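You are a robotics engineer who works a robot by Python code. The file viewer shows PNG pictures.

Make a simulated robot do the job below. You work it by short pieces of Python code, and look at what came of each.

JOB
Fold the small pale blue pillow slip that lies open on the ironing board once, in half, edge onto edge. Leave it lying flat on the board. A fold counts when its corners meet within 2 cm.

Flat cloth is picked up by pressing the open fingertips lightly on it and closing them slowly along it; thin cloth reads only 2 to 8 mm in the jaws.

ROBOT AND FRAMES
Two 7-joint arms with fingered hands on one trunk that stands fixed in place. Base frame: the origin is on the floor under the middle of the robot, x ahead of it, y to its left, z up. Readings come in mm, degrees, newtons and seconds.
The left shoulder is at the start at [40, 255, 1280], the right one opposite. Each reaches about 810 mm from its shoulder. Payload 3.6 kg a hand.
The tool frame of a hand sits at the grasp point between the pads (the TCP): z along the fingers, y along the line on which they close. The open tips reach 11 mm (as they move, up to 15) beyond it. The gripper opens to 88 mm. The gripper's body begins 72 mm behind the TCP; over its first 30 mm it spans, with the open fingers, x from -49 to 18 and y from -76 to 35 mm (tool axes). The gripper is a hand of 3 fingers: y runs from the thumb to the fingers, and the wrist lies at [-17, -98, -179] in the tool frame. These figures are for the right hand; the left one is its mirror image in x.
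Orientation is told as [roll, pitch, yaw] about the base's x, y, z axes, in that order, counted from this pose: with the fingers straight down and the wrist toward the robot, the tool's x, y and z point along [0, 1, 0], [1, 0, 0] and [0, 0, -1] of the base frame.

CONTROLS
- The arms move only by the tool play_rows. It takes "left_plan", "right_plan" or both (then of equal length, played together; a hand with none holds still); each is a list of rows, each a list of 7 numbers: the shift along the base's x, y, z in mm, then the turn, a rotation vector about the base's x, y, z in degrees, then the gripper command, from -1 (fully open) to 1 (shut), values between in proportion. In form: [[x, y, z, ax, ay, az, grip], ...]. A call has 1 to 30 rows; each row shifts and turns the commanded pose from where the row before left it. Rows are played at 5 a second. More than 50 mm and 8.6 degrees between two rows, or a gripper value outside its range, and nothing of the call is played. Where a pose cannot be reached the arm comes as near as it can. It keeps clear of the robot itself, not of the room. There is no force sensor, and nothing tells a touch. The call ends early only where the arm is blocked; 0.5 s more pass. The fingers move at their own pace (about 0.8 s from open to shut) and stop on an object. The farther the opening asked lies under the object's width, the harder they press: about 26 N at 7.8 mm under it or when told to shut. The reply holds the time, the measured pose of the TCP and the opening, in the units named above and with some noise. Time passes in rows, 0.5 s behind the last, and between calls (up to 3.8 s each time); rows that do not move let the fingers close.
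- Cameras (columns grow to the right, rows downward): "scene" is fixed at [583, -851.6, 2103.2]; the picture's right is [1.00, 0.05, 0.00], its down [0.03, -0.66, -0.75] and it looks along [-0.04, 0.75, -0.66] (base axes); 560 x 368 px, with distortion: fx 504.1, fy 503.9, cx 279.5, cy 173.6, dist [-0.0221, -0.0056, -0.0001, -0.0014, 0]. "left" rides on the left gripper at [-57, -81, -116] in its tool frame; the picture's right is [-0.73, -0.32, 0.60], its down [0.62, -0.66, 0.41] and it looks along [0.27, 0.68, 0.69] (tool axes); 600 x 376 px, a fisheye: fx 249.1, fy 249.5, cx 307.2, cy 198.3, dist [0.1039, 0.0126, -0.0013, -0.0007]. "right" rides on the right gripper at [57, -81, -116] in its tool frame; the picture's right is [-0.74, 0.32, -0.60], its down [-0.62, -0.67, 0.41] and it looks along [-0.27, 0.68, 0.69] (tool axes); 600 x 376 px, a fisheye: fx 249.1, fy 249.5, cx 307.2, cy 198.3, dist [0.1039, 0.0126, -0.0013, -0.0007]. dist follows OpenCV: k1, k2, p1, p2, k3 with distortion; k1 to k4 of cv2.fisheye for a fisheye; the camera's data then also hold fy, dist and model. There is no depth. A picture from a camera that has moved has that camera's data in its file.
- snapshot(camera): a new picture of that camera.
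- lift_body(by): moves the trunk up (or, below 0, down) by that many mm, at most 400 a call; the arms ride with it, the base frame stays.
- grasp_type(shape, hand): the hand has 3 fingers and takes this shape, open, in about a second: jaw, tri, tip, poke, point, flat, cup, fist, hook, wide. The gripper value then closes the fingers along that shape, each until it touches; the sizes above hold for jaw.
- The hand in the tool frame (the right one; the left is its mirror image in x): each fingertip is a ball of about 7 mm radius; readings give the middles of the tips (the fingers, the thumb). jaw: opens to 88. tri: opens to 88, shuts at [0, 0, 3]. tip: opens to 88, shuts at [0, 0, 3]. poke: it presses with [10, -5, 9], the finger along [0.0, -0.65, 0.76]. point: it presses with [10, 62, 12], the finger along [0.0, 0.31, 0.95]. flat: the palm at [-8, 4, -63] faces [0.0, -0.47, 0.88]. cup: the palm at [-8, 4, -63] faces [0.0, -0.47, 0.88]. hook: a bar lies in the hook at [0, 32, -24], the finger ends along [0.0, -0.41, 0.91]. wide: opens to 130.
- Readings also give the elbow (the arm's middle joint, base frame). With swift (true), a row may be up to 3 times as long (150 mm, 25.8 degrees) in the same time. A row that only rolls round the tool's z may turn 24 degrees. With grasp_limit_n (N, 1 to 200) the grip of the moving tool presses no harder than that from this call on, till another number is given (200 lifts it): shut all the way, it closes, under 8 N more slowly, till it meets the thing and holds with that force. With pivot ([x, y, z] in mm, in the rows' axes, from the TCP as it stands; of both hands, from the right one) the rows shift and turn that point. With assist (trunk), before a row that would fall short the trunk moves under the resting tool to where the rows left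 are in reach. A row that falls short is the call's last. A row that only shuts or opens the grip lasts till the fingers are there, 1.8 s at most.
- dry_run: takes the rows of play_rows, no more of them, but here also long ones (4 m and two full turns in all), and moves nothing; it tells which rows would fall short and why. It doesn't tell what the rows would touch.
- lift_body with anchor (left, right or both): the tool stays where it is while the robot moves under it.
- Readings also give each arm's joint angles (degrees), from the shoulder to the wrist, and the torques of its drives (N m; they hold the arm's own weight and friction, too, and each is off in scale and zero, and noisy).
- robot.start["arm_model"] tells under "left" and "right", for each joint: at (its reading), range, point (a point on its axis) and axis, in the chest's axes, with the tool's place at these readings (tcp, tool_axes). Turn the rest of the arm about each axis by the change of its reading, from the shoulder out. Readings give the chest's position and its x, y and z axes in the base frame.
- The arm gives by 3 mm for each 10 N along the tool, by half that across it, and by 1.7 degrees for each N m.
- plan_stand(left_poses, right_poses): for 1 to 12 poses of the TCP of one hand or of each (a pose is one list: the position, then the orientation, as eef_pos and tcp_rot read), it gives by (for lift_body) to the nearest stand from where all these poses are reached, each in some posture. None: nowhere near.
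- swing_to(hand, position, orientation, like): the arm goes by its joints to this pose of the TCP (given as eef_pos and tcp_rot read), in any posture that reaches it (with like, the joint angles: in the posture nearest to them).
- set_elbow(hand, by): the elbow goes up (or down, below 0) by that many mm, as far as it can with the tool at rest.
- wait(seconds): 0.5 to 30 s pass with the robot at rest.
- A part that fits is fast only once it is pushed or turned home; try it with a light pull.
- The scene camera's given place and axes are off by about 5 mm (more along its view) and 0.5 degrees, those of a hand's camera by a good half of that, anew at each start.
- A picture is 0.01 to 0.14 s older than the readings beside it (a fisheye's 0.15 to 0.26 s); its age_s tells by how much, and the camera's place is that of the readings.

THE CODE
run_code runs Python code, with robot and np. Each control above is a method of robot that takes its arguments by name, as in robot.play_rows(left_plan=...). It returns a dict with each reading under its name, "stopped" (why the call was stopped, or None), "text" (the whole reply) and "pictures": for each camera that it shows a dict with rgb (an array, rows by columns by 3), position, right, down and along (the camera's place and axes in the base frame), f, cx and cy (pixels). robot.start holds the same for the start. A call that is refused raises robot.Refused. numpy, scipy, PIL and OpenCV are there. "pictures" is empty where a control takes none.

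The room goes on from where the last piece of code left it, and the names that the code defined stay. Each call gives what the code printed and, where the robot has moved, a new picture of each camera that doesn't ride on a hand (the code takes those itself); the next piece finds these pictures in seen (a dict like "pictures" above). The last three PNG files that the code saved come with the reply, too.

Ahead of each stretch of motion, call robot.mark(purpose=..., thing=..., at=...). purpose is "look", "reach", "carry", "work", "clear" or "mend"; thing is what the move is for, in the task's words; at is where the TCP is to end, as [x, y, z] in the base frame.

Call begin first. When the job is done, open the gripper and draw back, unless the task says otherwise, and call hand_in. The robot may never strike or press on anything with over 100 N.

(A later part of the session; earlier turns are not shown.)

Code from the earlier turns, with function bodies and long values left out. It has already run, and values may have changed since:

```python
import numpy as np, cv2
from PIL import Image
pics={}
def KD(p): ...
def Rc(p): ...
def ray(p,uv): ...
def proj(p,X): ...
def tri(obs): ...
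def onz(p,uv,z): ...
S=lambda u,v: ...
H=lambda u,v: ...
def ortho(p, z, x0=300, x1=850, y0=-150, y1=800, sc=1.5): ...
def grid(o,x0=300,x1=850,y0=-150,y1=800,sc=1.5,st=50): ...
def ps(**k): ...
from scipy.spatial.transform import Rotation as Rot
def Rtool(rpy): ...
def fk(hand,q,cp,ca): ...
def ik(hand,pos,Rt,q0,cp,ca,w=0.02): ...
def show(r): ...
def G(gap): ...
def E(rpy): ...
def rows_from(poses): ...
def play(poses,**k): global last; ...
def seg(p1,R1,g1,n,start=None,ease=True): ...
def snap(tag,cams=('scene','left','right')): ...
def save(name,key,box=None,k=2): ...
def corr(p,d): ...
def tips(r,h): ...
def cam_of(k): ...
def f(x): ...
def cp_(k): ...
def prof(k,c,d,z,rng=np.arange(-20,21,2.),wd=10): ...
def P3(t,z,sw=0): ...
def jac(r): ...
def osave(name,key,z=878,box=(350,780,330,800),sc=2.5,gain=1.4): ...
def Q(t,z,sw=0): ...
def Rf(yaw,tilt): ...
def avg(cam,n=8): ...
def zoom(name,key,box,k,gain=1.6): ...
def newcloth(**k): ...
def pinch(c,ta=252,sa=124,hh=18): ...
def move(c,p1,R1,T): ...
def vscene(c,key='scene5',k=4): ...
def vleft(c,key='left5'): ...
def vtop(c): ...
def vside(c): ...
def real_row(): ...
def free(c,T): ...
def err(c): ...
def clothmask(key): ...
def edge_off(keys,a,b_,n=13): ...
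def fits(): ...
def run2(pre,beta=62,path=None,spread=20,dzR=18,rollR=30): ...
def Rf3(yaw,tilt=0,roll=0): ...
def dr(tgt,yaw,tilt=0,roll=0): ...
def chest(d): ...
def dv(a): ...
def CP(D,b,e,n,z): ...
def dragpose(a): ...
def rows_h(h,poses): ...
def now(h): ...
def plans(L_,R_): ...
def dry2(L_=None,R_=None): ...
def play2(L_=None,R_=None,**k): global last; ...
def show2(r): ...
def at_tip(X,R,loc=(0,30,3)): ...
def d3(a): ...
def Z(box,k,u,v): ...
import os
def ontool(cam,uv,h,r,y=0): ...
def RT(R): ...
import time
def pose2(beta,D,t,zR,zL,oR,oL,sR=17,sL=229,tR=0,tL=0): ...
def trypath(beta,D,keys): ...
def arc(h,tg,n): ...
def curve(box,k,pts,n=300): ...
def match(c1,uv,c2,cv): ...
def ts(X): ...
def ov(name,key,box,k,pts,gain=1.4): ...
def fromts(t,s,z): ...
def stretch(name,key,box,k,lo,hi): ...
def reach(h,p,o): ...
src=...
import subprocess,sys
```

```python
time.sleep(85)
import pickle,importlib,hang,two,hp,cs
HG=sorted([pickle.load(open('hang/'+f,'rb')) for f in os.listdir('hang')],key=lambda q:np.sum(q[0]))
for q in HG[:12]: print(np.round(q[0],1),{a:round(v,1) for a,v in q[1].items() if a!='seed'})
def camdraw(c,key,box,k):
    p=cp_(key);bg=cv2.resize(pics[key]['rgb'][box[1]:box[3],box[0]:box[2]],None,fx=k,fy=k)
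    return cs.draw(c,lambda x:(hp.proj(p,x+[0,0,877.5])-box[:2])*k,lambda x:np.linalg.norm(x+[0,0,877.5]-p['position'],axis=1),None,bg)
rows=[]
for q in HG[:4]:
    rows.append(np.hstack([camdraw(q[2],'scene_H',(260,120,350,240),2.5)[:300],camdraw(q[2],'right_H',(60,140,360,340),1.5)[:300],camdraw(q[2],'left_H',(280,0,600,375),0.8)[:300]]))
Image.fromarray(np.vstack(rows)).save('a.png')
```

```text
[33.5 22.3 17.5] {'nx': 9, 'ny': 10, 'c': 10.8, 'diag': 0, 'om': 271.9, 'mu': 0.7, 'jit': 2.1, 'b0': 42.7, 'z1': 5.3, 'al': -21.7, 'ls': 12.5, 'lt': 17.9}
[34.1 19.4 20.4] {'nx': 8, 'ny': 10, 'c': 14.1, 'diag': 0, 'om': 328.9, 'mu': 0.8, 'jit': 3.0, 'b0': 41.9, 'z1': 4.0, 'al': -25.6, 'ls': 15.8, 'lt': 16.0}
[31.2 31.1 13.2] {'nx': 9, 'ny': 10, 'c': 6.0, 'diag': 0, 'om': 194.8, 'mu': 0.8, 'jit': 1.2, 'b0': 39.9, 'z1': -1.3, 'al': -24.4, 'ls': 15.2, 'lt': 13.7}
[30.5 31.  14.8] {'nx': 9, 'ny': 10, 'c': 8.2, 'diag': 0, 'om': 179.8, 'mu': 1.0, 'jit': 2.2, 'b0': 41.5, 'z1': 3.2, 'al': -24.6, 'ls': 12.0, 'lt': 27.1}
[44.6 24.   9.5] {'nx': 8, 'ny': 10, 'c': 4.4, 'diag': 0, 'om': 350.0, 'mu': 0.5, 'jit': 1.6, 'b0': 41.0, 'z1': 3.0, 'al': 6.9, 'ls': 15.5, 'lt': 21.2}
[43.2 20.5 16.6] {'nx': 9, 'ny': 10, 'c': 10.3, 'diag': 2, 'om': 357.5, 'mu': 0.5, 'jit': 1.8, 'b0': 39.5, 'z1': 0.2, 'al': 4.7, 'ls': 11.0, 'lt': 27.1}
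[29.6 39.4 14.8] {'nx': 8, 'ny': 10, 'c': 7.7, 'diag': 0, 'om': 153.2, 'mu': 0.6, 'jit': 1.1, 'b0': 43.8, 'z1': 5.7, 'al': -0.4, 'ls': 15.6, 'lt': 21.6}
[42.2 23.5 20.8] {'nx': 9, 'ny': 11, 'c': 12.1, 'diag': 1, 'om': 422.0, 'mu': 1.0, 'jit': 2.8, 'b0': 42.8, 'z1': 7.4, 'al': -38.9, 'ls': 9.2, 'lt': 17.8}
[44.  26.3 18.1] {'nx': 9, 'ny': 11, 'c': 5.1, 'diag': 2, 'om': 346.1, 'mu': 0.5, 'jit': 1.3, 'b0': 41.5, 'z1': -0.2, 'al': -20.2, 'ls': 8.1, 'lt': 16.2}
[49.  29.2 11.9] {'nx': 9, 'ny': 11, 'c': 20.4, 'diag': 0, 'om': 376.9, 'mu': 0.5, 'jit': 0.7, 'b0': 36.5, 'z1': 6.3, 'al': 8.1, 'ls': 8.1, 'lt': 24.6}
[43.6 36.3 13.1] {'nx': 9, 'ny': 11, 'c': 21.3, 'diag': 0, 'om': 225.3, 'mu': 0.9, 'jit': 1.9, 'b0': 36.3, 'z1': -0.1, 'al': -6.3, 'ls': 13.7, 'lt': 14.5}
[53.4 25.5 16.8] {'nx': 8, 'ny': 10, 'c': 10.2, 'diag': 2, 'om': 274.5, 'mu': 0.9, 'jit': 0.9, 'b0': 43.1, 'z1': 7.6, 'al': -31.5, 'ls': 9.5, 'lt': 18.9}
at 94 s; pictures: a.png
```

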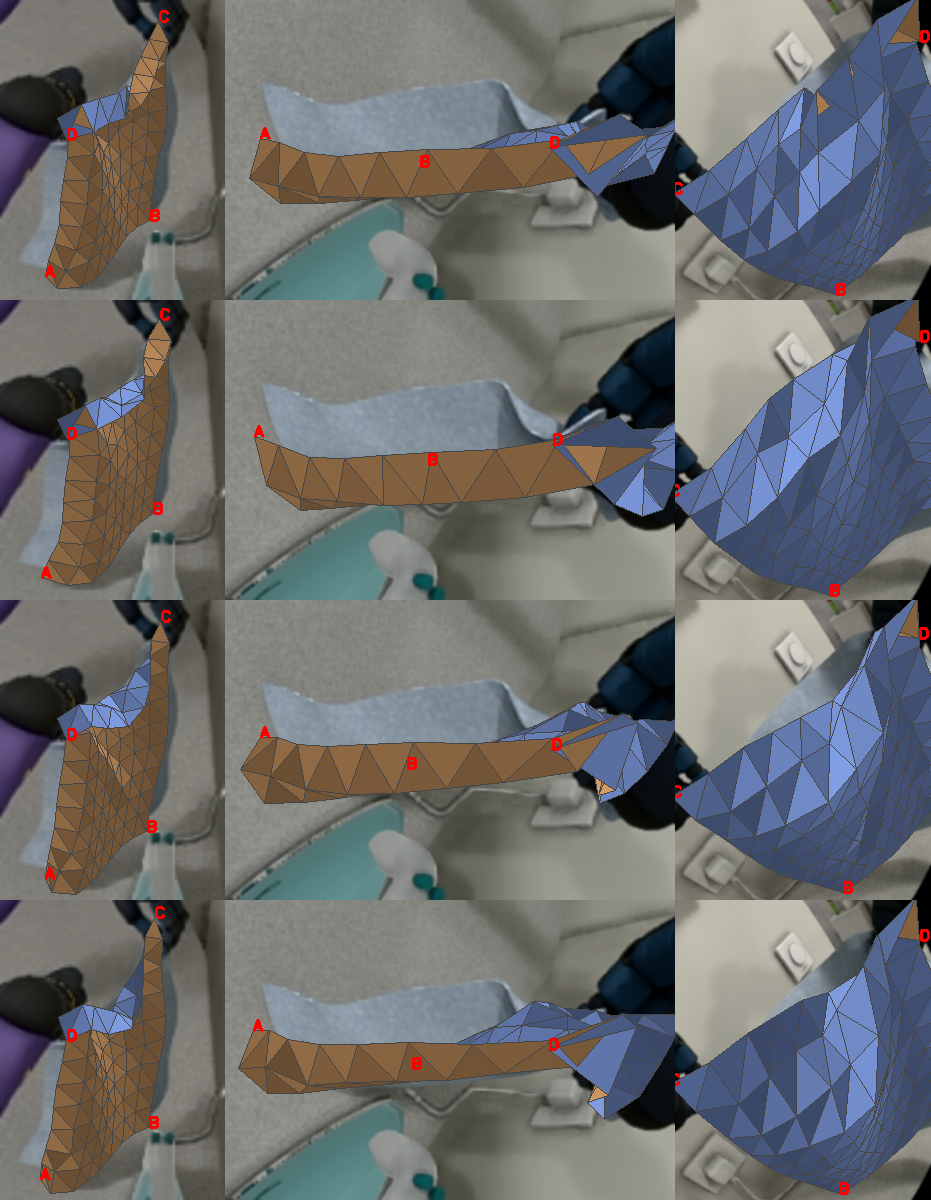

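```python
beta=55;Dp=(530,192)
Lk,Rk=pose2(beta,Dp,3,1138,1134,(127,-10,-29),(-35,-25,0),sR=20,sL=218)
LP=seg(*Lk,7,start=now('left'));RP=seg(*Rk,7,start=now('right'))
res=robot.dry_run(**plans(LP,RP))['text'];print(res)
def look(tag,n=6):
    for c in ('left','right','scene'): pics[c+tag]=avg(c,n)
if res.startswith('every row'):
    robot.mark(purpose='carry',thing='pillow slip, lower edge to the board',at=list(Lk[0].round()))
    r=play2(LP,RP);show2(r)
    look('_h2')
    zoom('a.png','left_h2',(250,20,600,376),3,1.5);zoom('b.png','right_h2',(0,100,400,376),3,1.3);zoom('c.png','scene_h2',(250,120,350,250),8,1.3)
```

```text
every row is in reach
left fingertips at the last pose, as now bent (base frame): [[652.0, 359.0, 1138.0], [663.0, 376.0, 1138.0], [652.0, 374.0, 1139.0]]
right fingertips at the last pose, as now bent (base frame): [[527.0, 217.0, 1132.0], [542.0, 226.0, 1142.0], [540.0, 209.0, 1138.0]]
t 95.9 stopped None chest [72.1, 1.2, 1105.5]
left [652.6, 371.0, 1137.8] cmd [ 652.6  372.3 1134. ] [-0.1, -24.9, -34.9] gap 2.1 elbow [326.8, 446.3, 1048.3]
   q [80.6, 39.1, -10.1, 74.7, 70.6, -86.9, -22.4] tq [13.27, 4.22, 3.03, 2.27, -0.2, 0.66, -0.08]
right [540.8, 211.7, 1138.0] cmd [ 539.   210.1 1138. ] [-28.9, -10.2, 127.0] gap 3.8 elbow [360.1, -128.0, 1193.1]
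   q [117.1, -18.9, -74.7, 30.0, 129.5, -70.5, -84.1] tq [18.84, 1.61, 4.22, -0.27, 0.69, -0.05, -0.01]
at 97 s; pictures: scene, a.png, b.png, c.png
```

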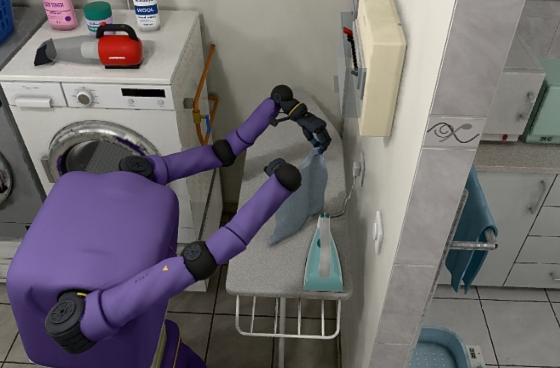

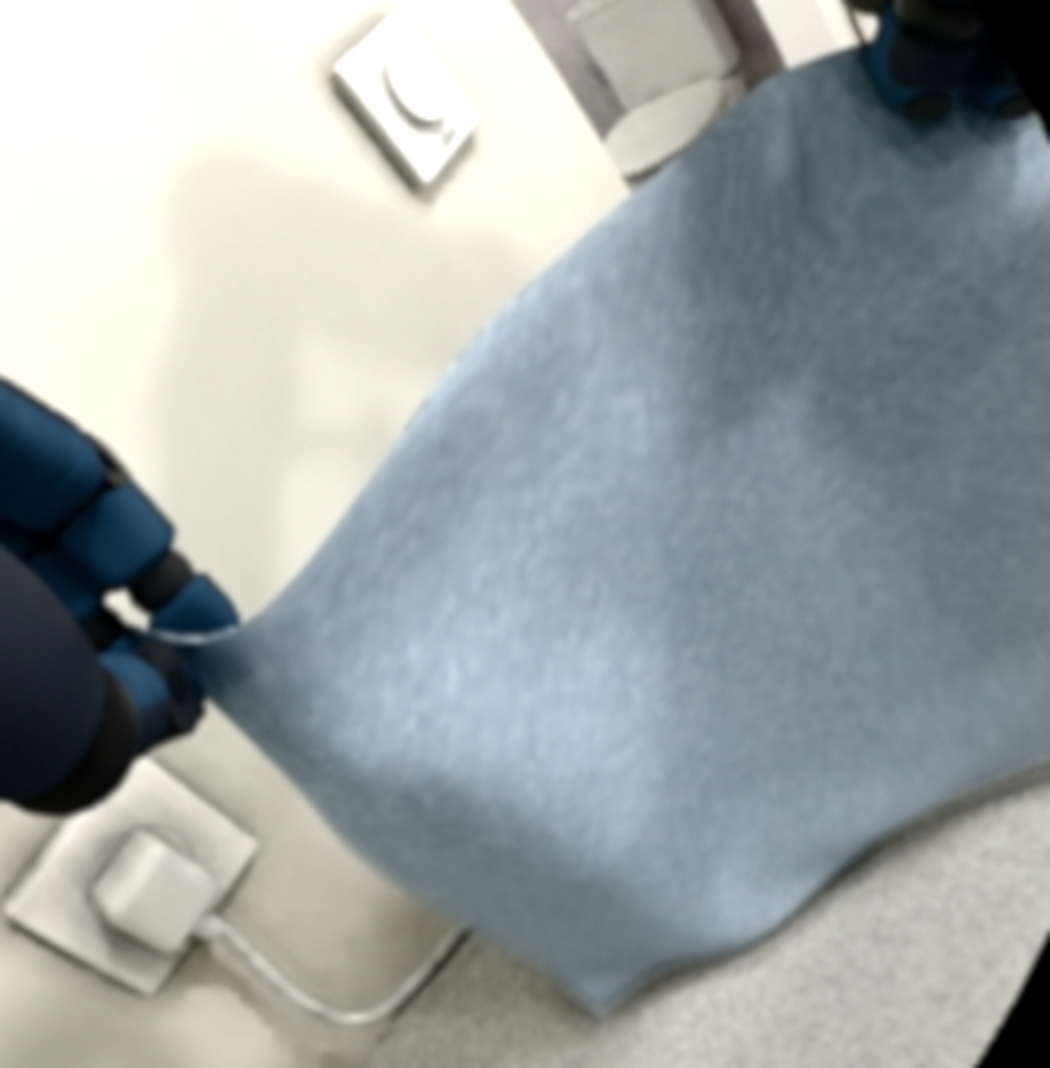

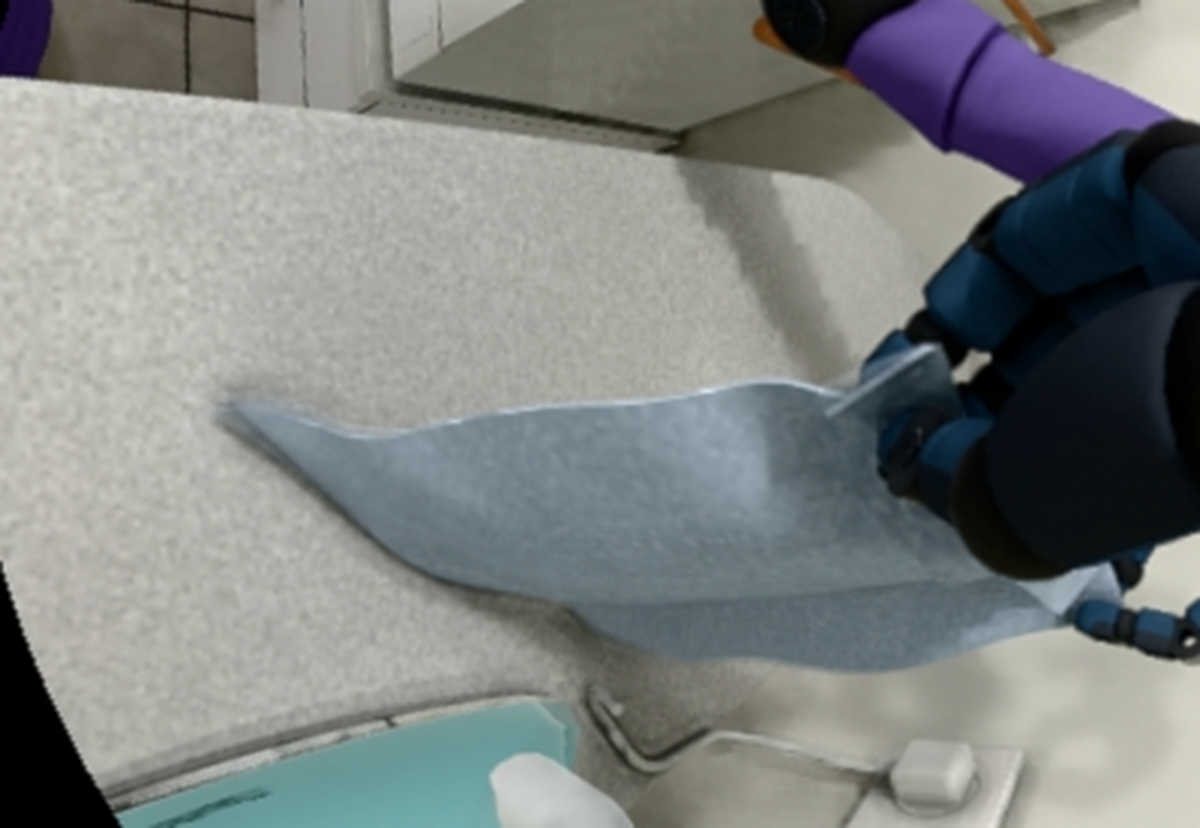

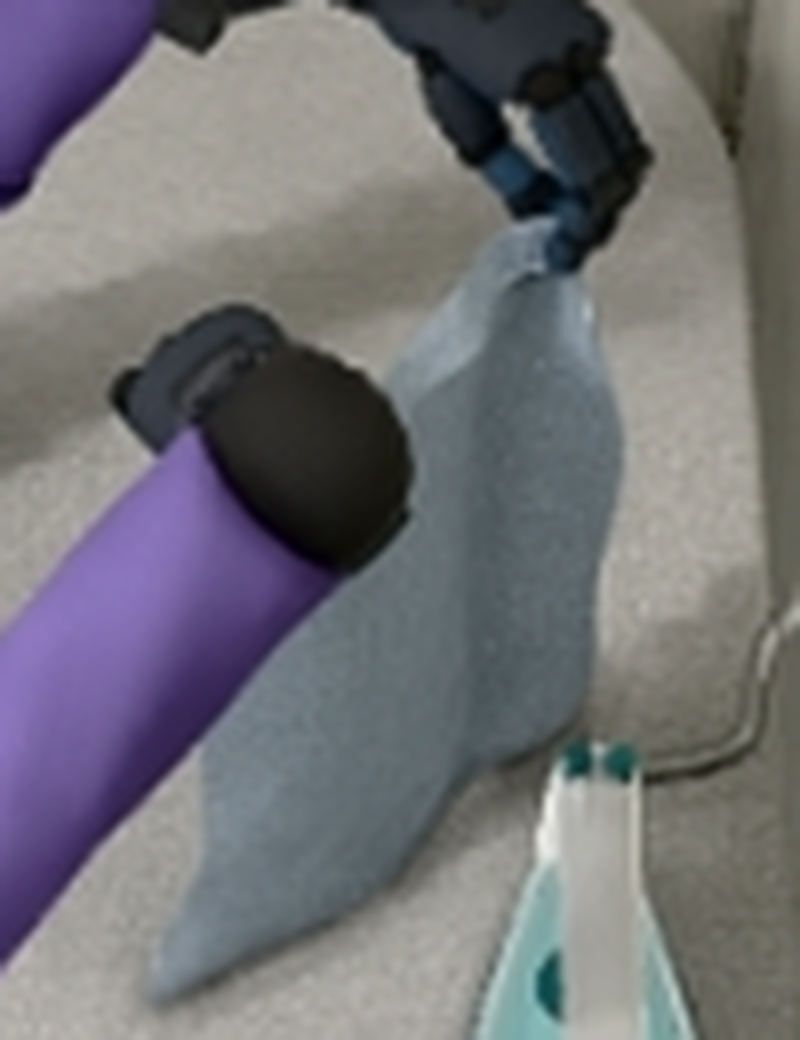

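```python
cl,cr,cs_=cp_('left_h2'),cp_('right_h2'),cp_('scene_h2')
bL=(250,20,600,376);bR=(0,100,400,376);bS=(250,120,350,250)
X,e=tri([(cr,Z(bR,3,228,403)),(cs_,Z(bS,8,150,1000))]);print('A',X,ts(X),e)
sAB=curve(bS,8,[(150,1000),(250,950),(380,885),(460,770),(530,745),(580,705),(595,600),(620,450),(590,310)])
for uv in [(300,790),(380,875),(480,930),(598,1015),(670,965),(760,930),(880,830),(1040,755)]:
    X,e=match(cl,Z(bL,3,*uv),cs_,sAB);print(uv,[ts(x) for x in X],round(e,1),ts(onz(cl,Z(bL,3,*uv),881)))
for uv in [(300,465),(400,555),(480,588),(570,603),(650,652)]:
    X,e=match(cr,Z(bR,3,*uv),cs_,sAB);print('r',uv,[ts(x) for x in X],round(e,1),ts(onz(cr,Z(bR,3,*uv),881)))
src='''
from hang import *
import sys
def load(f):
    s,k,c,hh=pickle.load(open(f,'rb'));hs=[]
    for b,loc,p,R in hh:
        H=Hand();H.b,H.loc,H.p,H.R=b,loc,p,R;hs.append(H)
    return c,hs
def tg(t,z,oR=(127,-10,-29),oL=(-35,-25,0),sR=21,sL=217,tR=0,dz=0):
    return [(fromts(t+tR,sR,z+dz,55,(530,192)),Rf(*oR)),(fromts(t,sL,z,55,(530,192)),Rf(*oL))]
def tsm(c): 
    d=c.x[:,:2]-[530,192];return np.c_[d@dirv(145),d@dirv(55),c.x[:,2]]
def lin(c,hs,tgs,T):
    n=max(1,int(T/0.01));rv=[(R*H.R.inv()).as_rotvec() for H,(p,R) in zip(hs,tgs)]
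    for i in range(n):
        a=(i+1)/n
        c.step(sum([att(H,H.p+(p-H.p)*a,Rot.from_rotvec(r*a)*H.R) for H,(p,R),r in zip(hs,tgs,rv)],[]))
    for H,(p,R) in zip(hs,tgs): H.p,H.R=np.array(p,float),R
def vtop(c): return cs.draw(c,lambda x:np.c_[520-x[:,1],720-x[:,0]]*0.65,lambda x:-x[:,2],(250,240))
def vside(c): return cs.draw(c,lambda x:np.c_[250-(x[:,:2]-[530,192])@dirv(145),290-x[:,2]]*0.8,lambda x:x[:,:2]@dirv(55),(250,240))
'''
open('lay.py','w').write(src);import lay
ST=[]
t0=time.time()
for q in HG[:3]:
    hs=[]
    for b,loc,p,R in q[3]:
        Hh=two.Hand();Hh.b,Hh.loc,Hh.p,Hh.R=b,loc,p,R;hs.append(Hh)
    import copy
    c=copy.deepcopy(q[2]);zb=c.x[:,2].min()+876
    two.mv(c,hs,lay.tg(3,1165),1.0);two.mv(c,hs,lay.tg(3,1165),0.5)
    dz=1165-(np.percentile(c.x[np.arange(c.N).reshape(c.nx,c.ny)[:,-1],2],50)-4)-1138
    print(zb,dz);two.mv(c,hs,lay.tg(3,1138+dz),0.5);ST.append((c,hs,dz))
print(time.time()-t0)
Image.fromarray(np.vstack([np.hstack([lay.vtop(c),lay.vside(c)]) for c,_,_ in ST])).save('a.png')
```

```text
A [502.3 185.5 889. ] (19, -21, 889) [2.5 2.5]
(300, 790) [(-11, 223, 1081)] 0 (-227, 327, 881)
(380, 875) [(-20, 232, 1026)] 0 (-135, 292, 881)
(480, 930) [(-21, 226, 970)] 0 (-75, 251, 881)
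(598, 1015) [(-14, 220, 876)] 0 (-12, 219, 881)
(670, 965) [(-13, 184, 884)] 0 (-15, 184, 881)
(760, 930) [(-4, 147, 888)] 0 (-7, 147, 881)
(880, 830) [(-11, 88, 881)] 0 (-11, 88, 881)
(1040, 755) [(8, 26, 884)] 0 (6, 25, 881)
r (300, 465) [(7, 14, 890)] 0 (9, 18, 881)
r (400, 555) [(-11, 66, 892)] 0 (-10, 72, 881)
r (480, 588) [(-15, 104, 898)] 0 (-12, 115, 881)
r (570, 603) [(-8, 162, 891)] 0 (-7, 171, 881)
r (650, 652) [(-24, 213, 903)] 0 (-21, 237, 881)
897.1223668331938 5.8045557540806385
903.1136778695517 -0.020195481607743204
884.5226195886914 12.698767484361952
10.562464237213135
at 97 s; pictures: a.png
```

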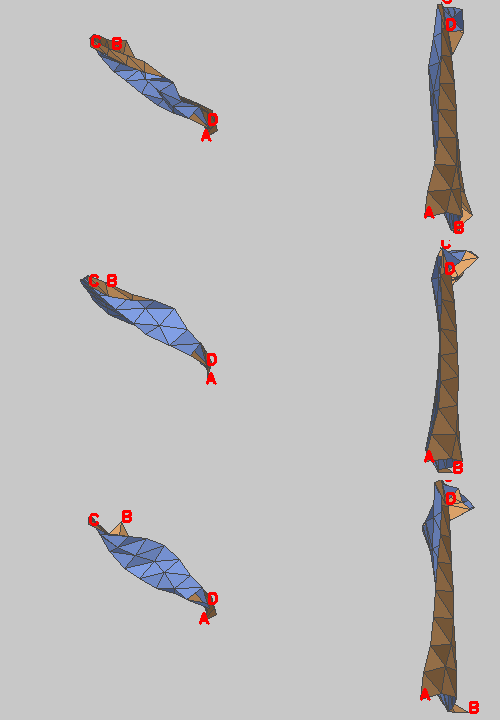

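```python
def simpath(st,path,views=True):
    c,hs,dz=copy.deepcopy(st);im=[];log=[]
    for (t,z,T,kw) in path:
        lay.lin(c,hs,lay.tg(t,z+dz,**kw),T);im.append(np.vstack([lay.vtop(c)[::2,::2],lay.vside(c)[::2,::2]]))
        m=lay.tsm(c).reshape(c.nx,c.ny,3);log.append((m[0,-1].round(),m[c.nx//2,-1].round(),m[-1,-1].round()))
    return (c,hs,dz),im,log
kw=dict(dz=-12)
PA=[(25,1132,0.5,kw),(70,1118,0.8,kw),(130,1075,1.0,kw),(175,1020,1.0,kw),(190,975,0.7,kw)]
PB=[(25,1130,0.5,kw),(55,1108,0.7,kw),(115,1055,1.0,kw),(165,1003,1.0,kw),(185,970,0.7,kw)]
rows=[];RES={}
for nm,P in (('A',PA),('B',PB)):
    for i,st in enumerate(ST):
        s2,im,log=simpath(st,P);RES[nm,i]=s2;rows.append(np.hstack(im));print(nm,i,log[-1])
Image.fromarray(np.hstack([np.vstack(rows[:3]),np.vstack(rows[3:])])).save('a.png')
```

```text
A 0 (array([46., 17., -0.]), array([16., 81., -0.]), array([ -0., 201.,  -0.]))
A 1 (array([24., 25.,  8.]), array([ 21., 104.,   1.]), array([  7., 210.,  -0.]))
A 2 (array([50.,  3., -0.]), array([19., 68.,  1.]), array([ -9., 190.,  -0.]))
B 0 (array([24.,  1., -0.]), array([ 3., 81., -0.]), array([-16., 200.,  -0.]))
B 1 (array([12., 36.,  7.]), array([ 19., 105.,  -0.]), array([ 21., 209.,  22.]))
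B 2 (array([12., 10., -0.]), array([15., 69., -0.]), array([-20., 189.,  -0.]))
at 97 s; pictures: a.png
```

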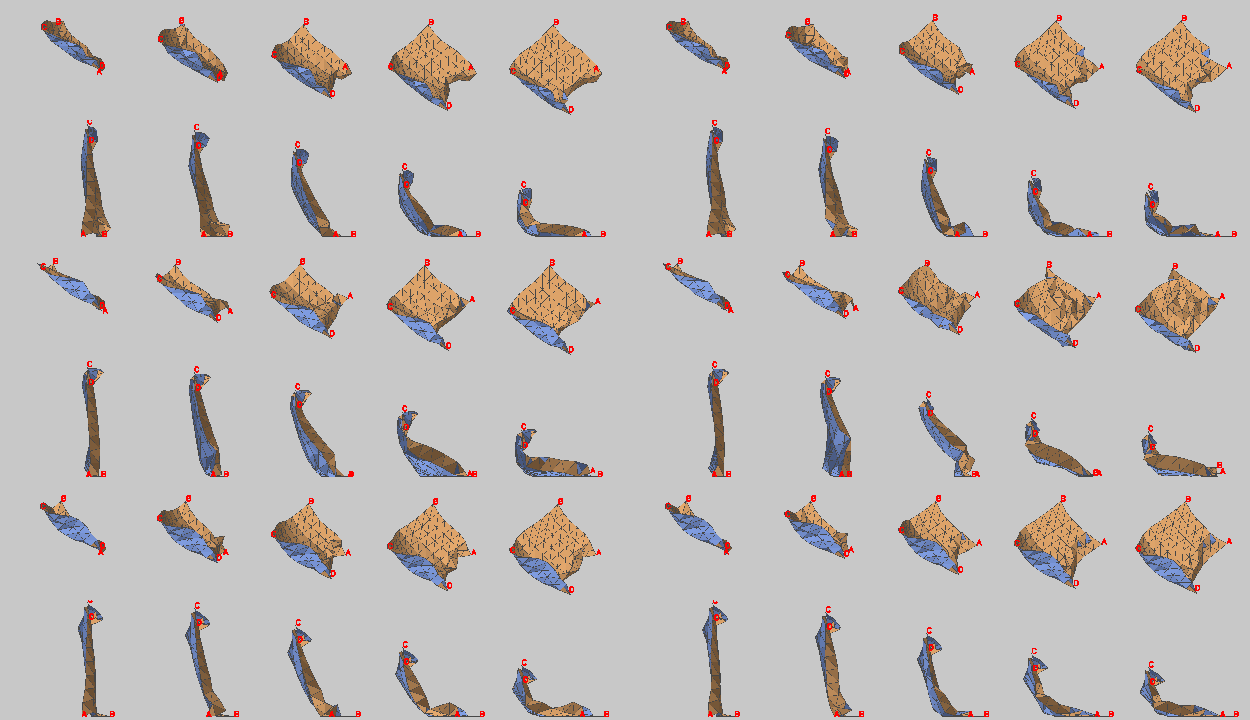

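```python
from scipy.interpolate import PchipInterpolator
def path2(keys,n,ease=(True,True)):
    # keys: list of (Lpose,Rpose); starts at now
    out=[]
    K=[(now('left'),now('right'))]+list(keys)
    d=np.r_[0,np.cumsum([max(np.linalg.norm(K[i+1][j][0]-K[i][j][0]) for j in (0,1))+1e-3 for i in range(len(K)-1)])];d/=d[-1]
    a=np.arange(1,n+1)/n
    s=0.55*a+0.45*(3*a*a-2*a**3) if all(ease) else a
    for j in (0,1):
        R00=K[0][j][1]
        V=np.array([np.r_[k[j][0],(k[j][1]*R00.inv()).as_rotvec(),k[j][2]] for k in K])
        W=PchipInterpolator(d,V)(s)
        out.append([(w[:3],Rot.from_rotvec(w[3:6])*R00,float(np.clip(w[6],-1,1))) for w in W])
    return out
def go(LP,RP,purpose,thing,tag=None):
    res=robot.dry_run(**plans(LP,RP))['text']
    if not res.startswith('every row'): print(res);return None
    robot.mark(purpose=purpose,thing=thing,at=[float(v) for v in (LP or RP)[-1][0].round()])
    r=play2(LP,RP);show2(r)
    if tag: look(tag)
    return r
oR=(127,-10,-29);oL=(-35,-25,0)
K=[pose2(beta,Dp,28,1124,1128,oR,oL,sR=19,sL=219),pose2(beta,Dp,80,1102,1110,oR,oL,sR=19,sL=219)]
LP,RP=path2(K,9)
r=go(LP,RP,'work','pillow slip, lay its lower half on the board','_h3')
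zoom('a.png','left_h3',(250,20,600,376),3,1.5);zoom('b.png','right_h3',(0,100,400,376),3,1.3);zoom('c.png','scene_h3',(240,120,350,250),8,1.3)
```

```text
t 102.0 stopped None chest [71.6, 1.5, 1105.7]
left [589.5, 415.5, 1113.0] cmd [ 590.1  417.3 1110. ] [0.0, -24.9, -34.9] gap 2.1 elbow [278.9, 488.0, 1014.6]
   q [67.0, 48.1, 0.3, 86.7, 78.5, -89.4, -21.7] tq [11.46, 6.7, 3.19, 1.59, -0.43, 0.73, -0.08]
right [477.2, 254.4, 1102.9] cmd [ 475.4  253.5 1102. ] [-29.0, -10.2, 127.0] gap 3.8 elbow [367.2, -148.4, 1192.4]
   q [117.2, -14.6, -84.8, 53.8, 131.9, -52.9, -71.8] tq [16.55, 1.66, 5.81, -1.1, 0.58, -0.17, -0.01]
at 103 s; pictures: scene, a.png, b.png, c.png
```

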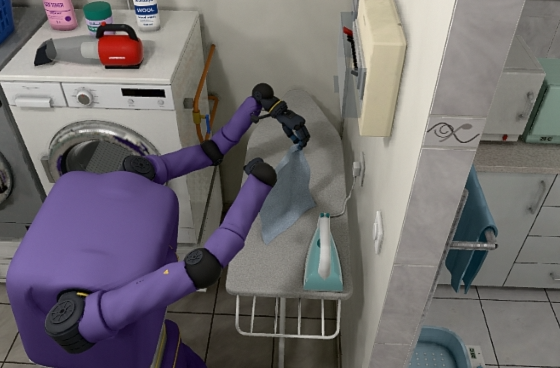

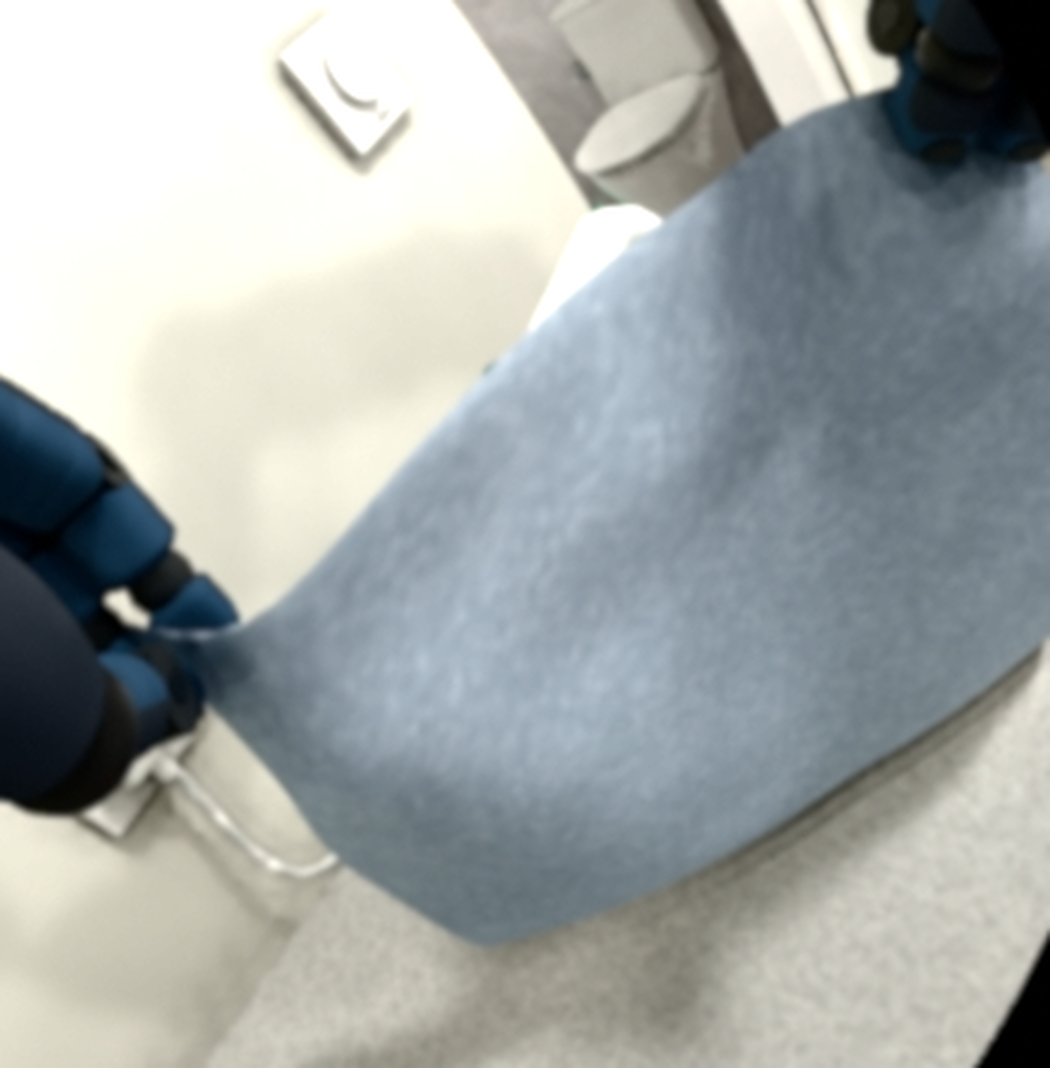

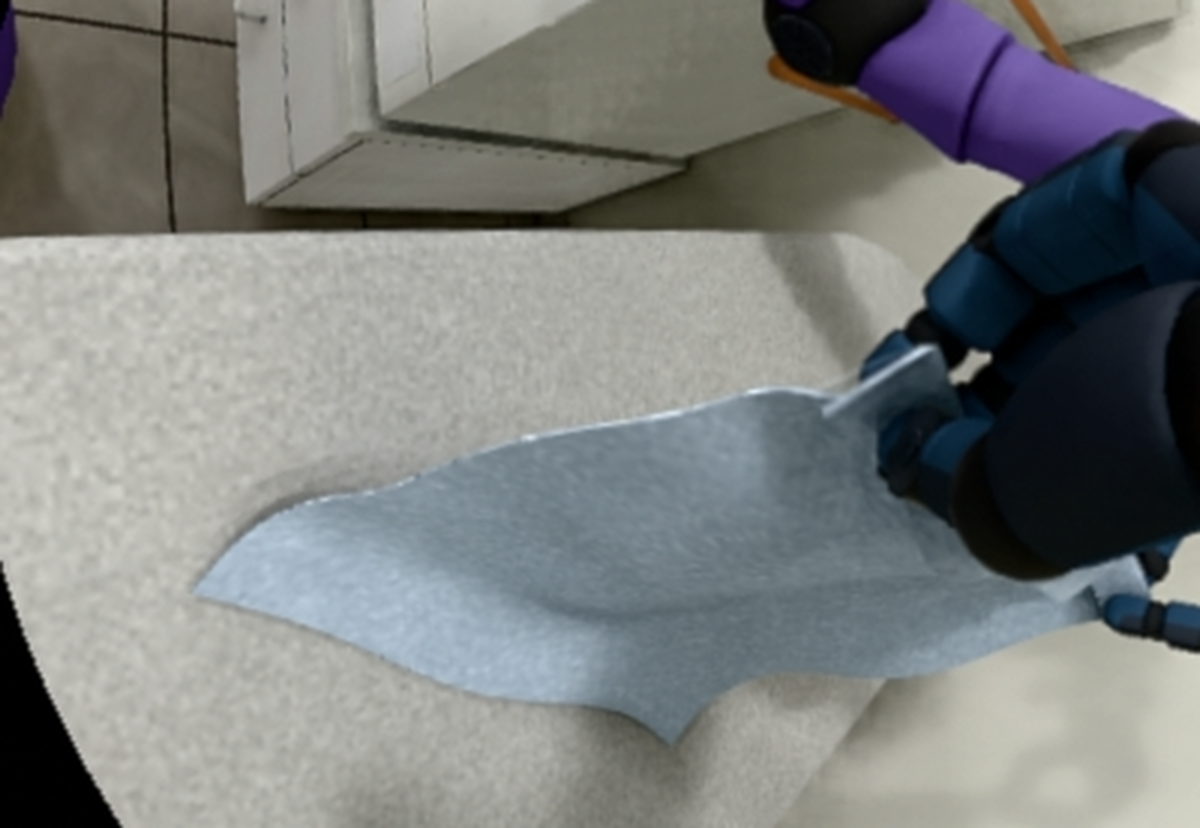

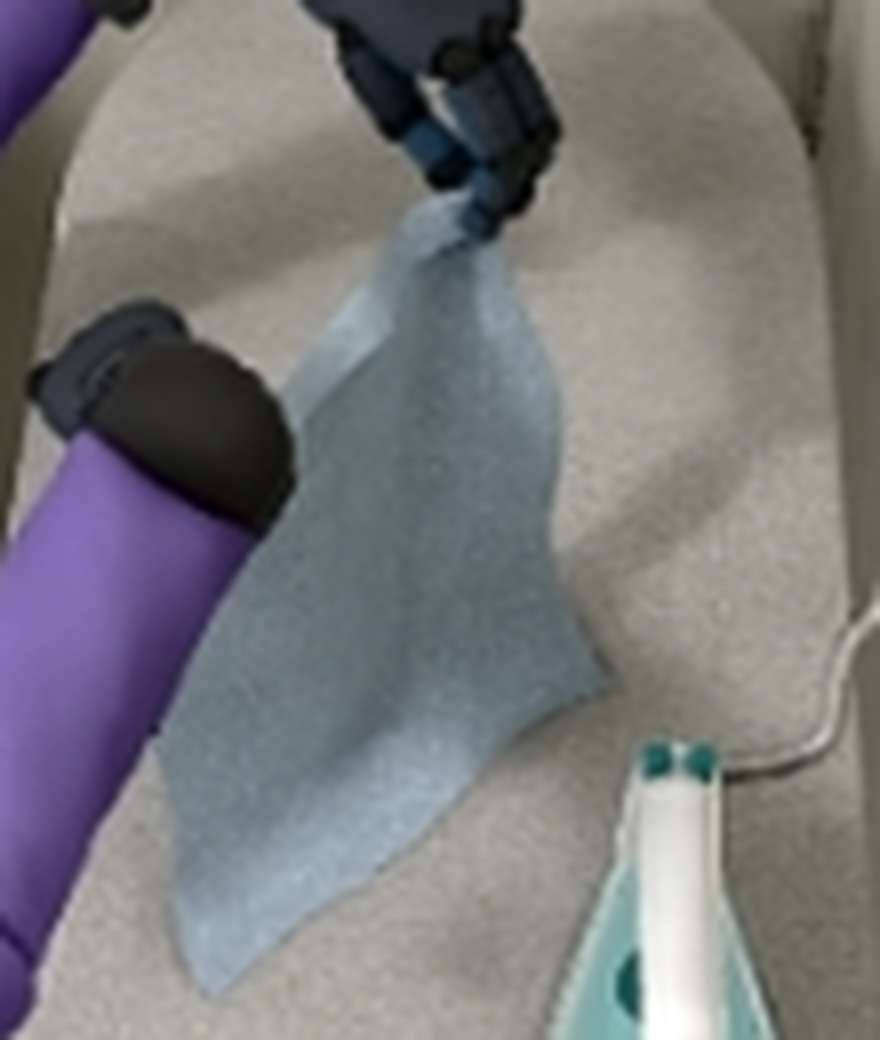

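```python
cl,cr,cs_=cp_('left_h3'),cp_('right_h3'),cp_('scene_h3')
bS=(240,120,350,250)
for nm,a,b_ in [('A',(195,593),(210,996)),('B',(672,744),(612,686))]:
    X,e=tri([(cr,Z(bR,3,*a)),(cs_,Z(bS,8,*b_))]);print(nm,X,ts(X),e,onz(cr,Z(bR,3,*a),879).round(),ts(onz(cr,Z(bR,3,*a),879)),ts(onz(cs_,Z(bS,8,*b_),879)))
print([ts(onz(cr,Z(bR,3,*a),879)) for a in [(300,625),(400,665),(490,697),(600,707)]])
print([ts(onz(cr,Z(bR,3,*a),879)) for a in [(240,545),(290,508)]])
osave('a.png','right_h3',z=879,box=(380,720,130,480),sc=2.5)
```

```text
A [494.2 192.1 885.2] (29, -20, 885) [3.1 3.1] [498. 195. 879.] (28, -16, 879) (34, -19, 879)
B [651.7 376.3 882.8] (6, 221, 883) [1.9 1.9] [656. 382. 879.] (6, 228, 879) (7, 222, 879)
[(28, 22, 879), (23, 64, 879), (17, 108, 879), (20, 172, 879)]
[(47, -7, 879), (64, 5, 879)]
at 103 s; pictures: a.png
```

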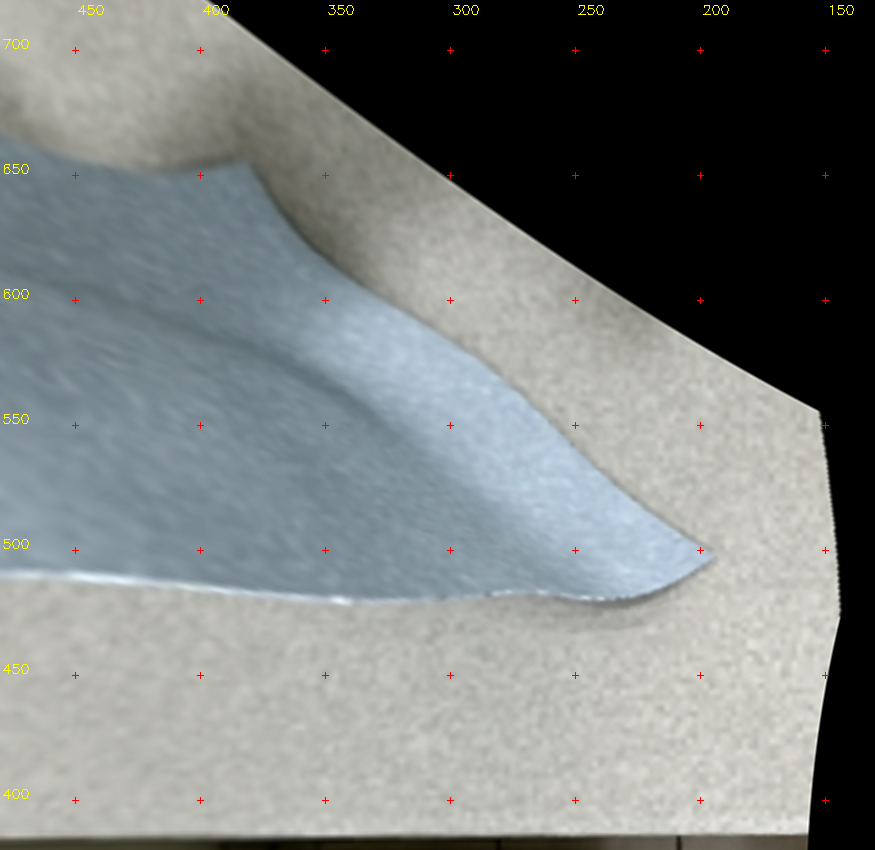

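```python
for o in [(127,-10,-29),(122,-12,-32),(118,-12,-32),(114,-12,-30)]:
    print(o,reach('right',fromts(-12,35,1146),o),reach('right',fromts(-12,35,1130),o))
for o in [(127,-10,-29),(122,-15,-32),(115,-20,-30)]:
    print(o,reach('right',(407,312,975),o),reach('right',(395,322,975),o),reach('right',(420,302,1010),o))
```

```text
(127, -10, -29) ('25.0', '0.0', '2') ('19.0', '0.0', '2')
(122, -12, -32) 0 0
(118, -12, -32) 0 0
(114, -12, -30) 0 0
(127, -10, -29) 0 0 0
(122, -15, -32) 0 0 0
(115, -20, -30) 0 0 0
at 103 s; pictures: scene
```

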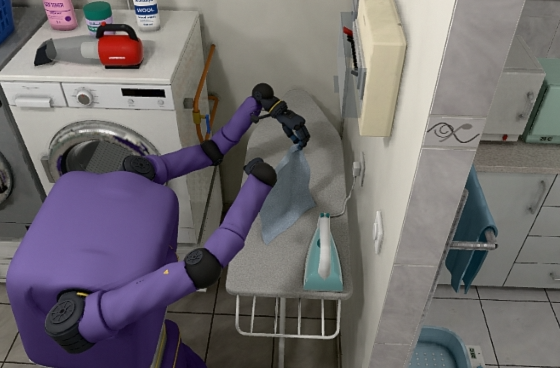

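```python
def PP(tR,sR,zR,oR,tL,sL,zL,oL,gR=1.,gL=1.): return ((fromts(tL,sL,zL),Rf3(*oL),gL),(fromts(tR,sR,zR),Rf3(*oR),gR))
K=[PP(58,22,1136,(126,-10,-30),60,222,1142,oL),PP(15,31,1146,(123,-12,-32),22,231,1150,oL),PP(-13,35,1134,(122,-12,-32),-3,235,1137,oL)]
LP,RP=path2(K,11)
r=go(LP,RP,'mend','pillow slip, lower edge further from the rim','_h4')
zoom('a.png','left_h4',(250,20,600,376),3,1.5);zoom('b.png','right_h4',(0,100,400,376),3,1.3);zoom('c.png','scene_h4',(240,120,350,250),8,1.3)
```

```text
t 105.6 stopped None chest [72.3, 1.3, 1105.7]
left [666.9, 381.3, 1140.3] cmd [ 667.2  382.8 1137. ] [-0.1, -24.8, -34.9] gap 2.1 elbow [335.1, 444.4, 1061.5]
   q [84.2, 38.3, -11.5, 67.8, 70.4, -86.3, -26.4] tq [13.59, 4.06, 2.76, 2.56, -0.58, 0.84, -0.11]
right [564.1, 213.9, 1134.8] cmd [ 560.7  213.2 1134. ] [-31.6, -12.2, 122.3] gap 3.8 elbow [364.0, -137.5, 1187.3]
   q [116.4, -17.2, -77.9, 31.9, 130.9, -63.2, -82.7] tq [18.56, 1.93, 4.03, -0.14, 0.42, -0.17, 0.08]
at 107 s; pictures: scene, a.png, b.png, c.png
```

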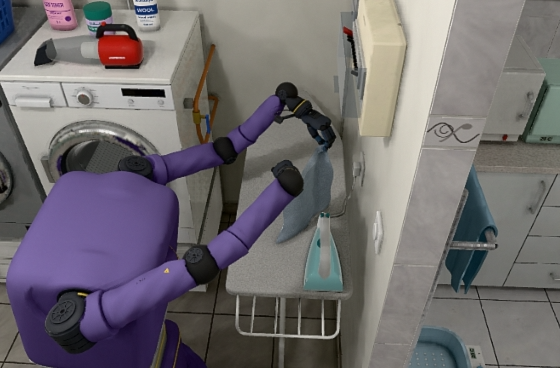

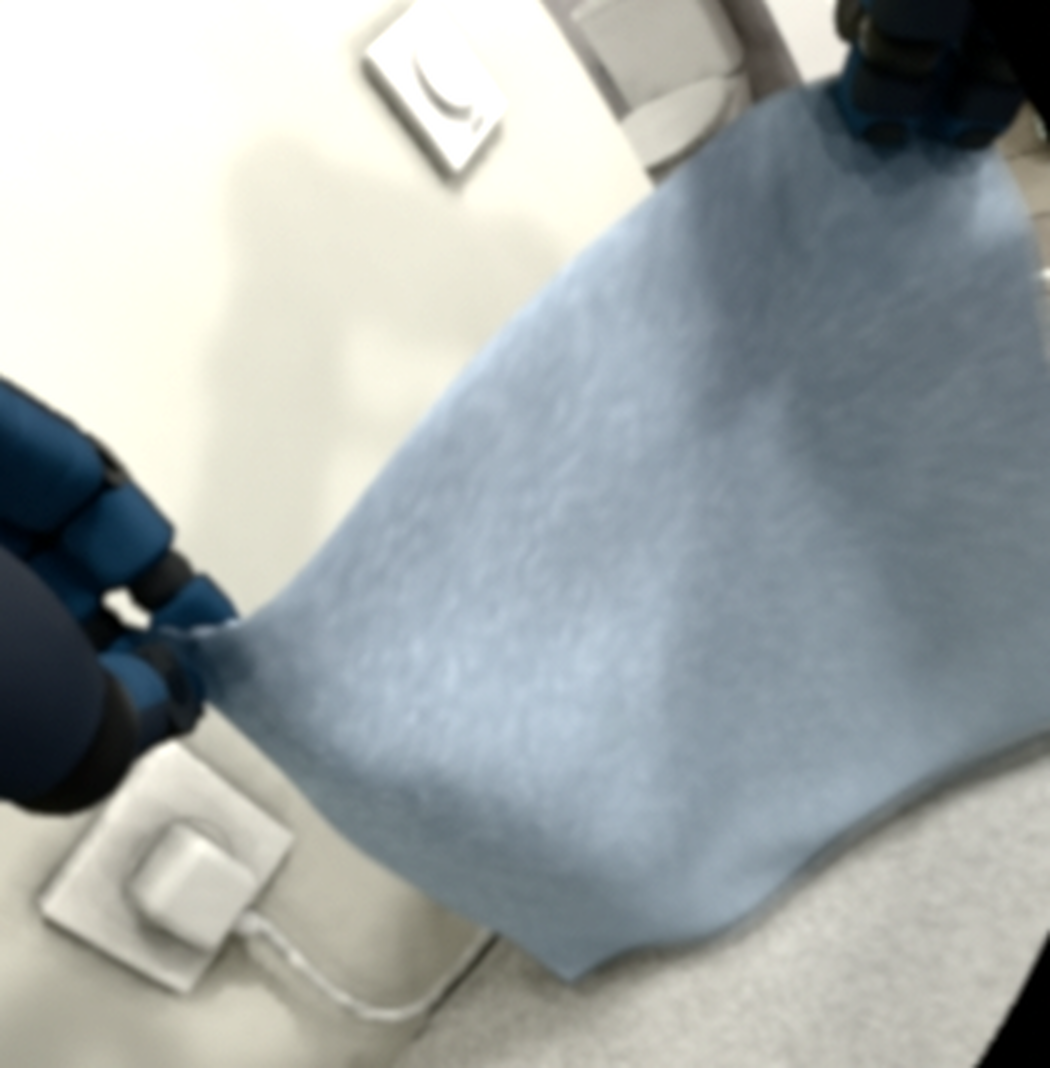

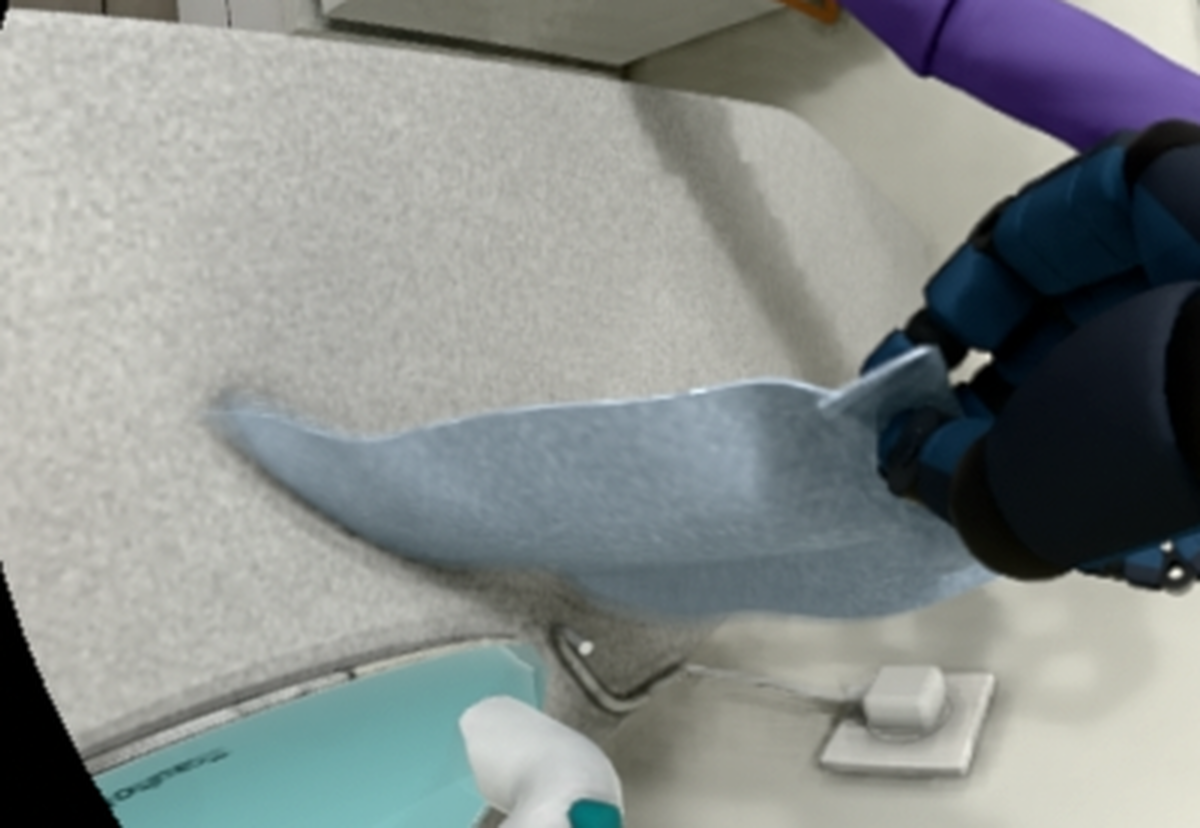

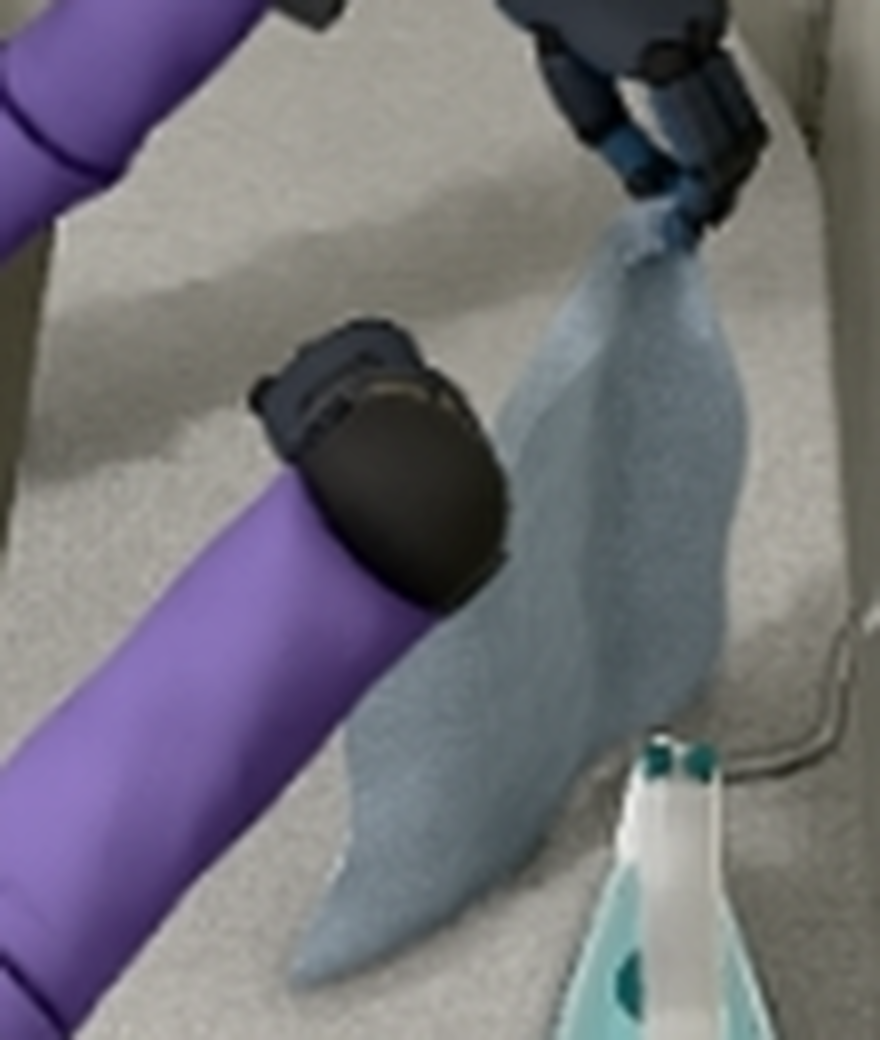

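```python
oR=(127,-10,-29)
K=[PP(8,35,1122,(124,-12,-31),18,235,1127,oL),PP(54,35,1100,oR,64,235,1108,oL),PP(87,35,1072,oR,103,236,1080,oL),PP(131,35,1028,oR,152,236,1035,(-36,-22,0)),PP(160,35,995,oR,183,237,1002,(-37,-19,0)),PP(174,35,974,oR,195,237,981,(-38,-16,0))]
LP,RP=path2(K,22)
r=go(LP,RP,'work','pillow slip, lay its lower half on the board','_h5')
zoom('a.png','left_h5',(250,0,600,376),3,1.5);zoom('b.png','right_h5',(0,60,400,376),3,1.3);zoom('c.png','scene_h5',(220,140,350,260),8,1.3)
```

```text
t 115.6 stopped None chest [70.6, 1.7, 1107.8]
left [505.4, 495.2, 982.6] cmd [506.2 498.  981. ] [-0.1, -16.3, -38.0] gap 1.5 elbow [177.8, 517.8, 957.3]
   q [33.4, 54.7, 21.3, 91.1, 86.6, -91.2, -37.2] tq [8.23, 12.42, 4.0, 2.13, -0.73, 0.83, -0.13]
right [407.7, 322.7, 975.4] cmd [407.5 320.5 974. ] [-29.1, -10.4, 127.3] gap 3.5 elbow [360.1, -106.9, 1132.5]
   q [106.3, -22.7, -94.2, 61.3, 119.8, -35.1, -62.8] tq [14.99, 0.69, 5.89, -0.35, 0.51, -0.35, 0.13]
at 116 s; pictures: scene, a.png, b.png, c.png
```

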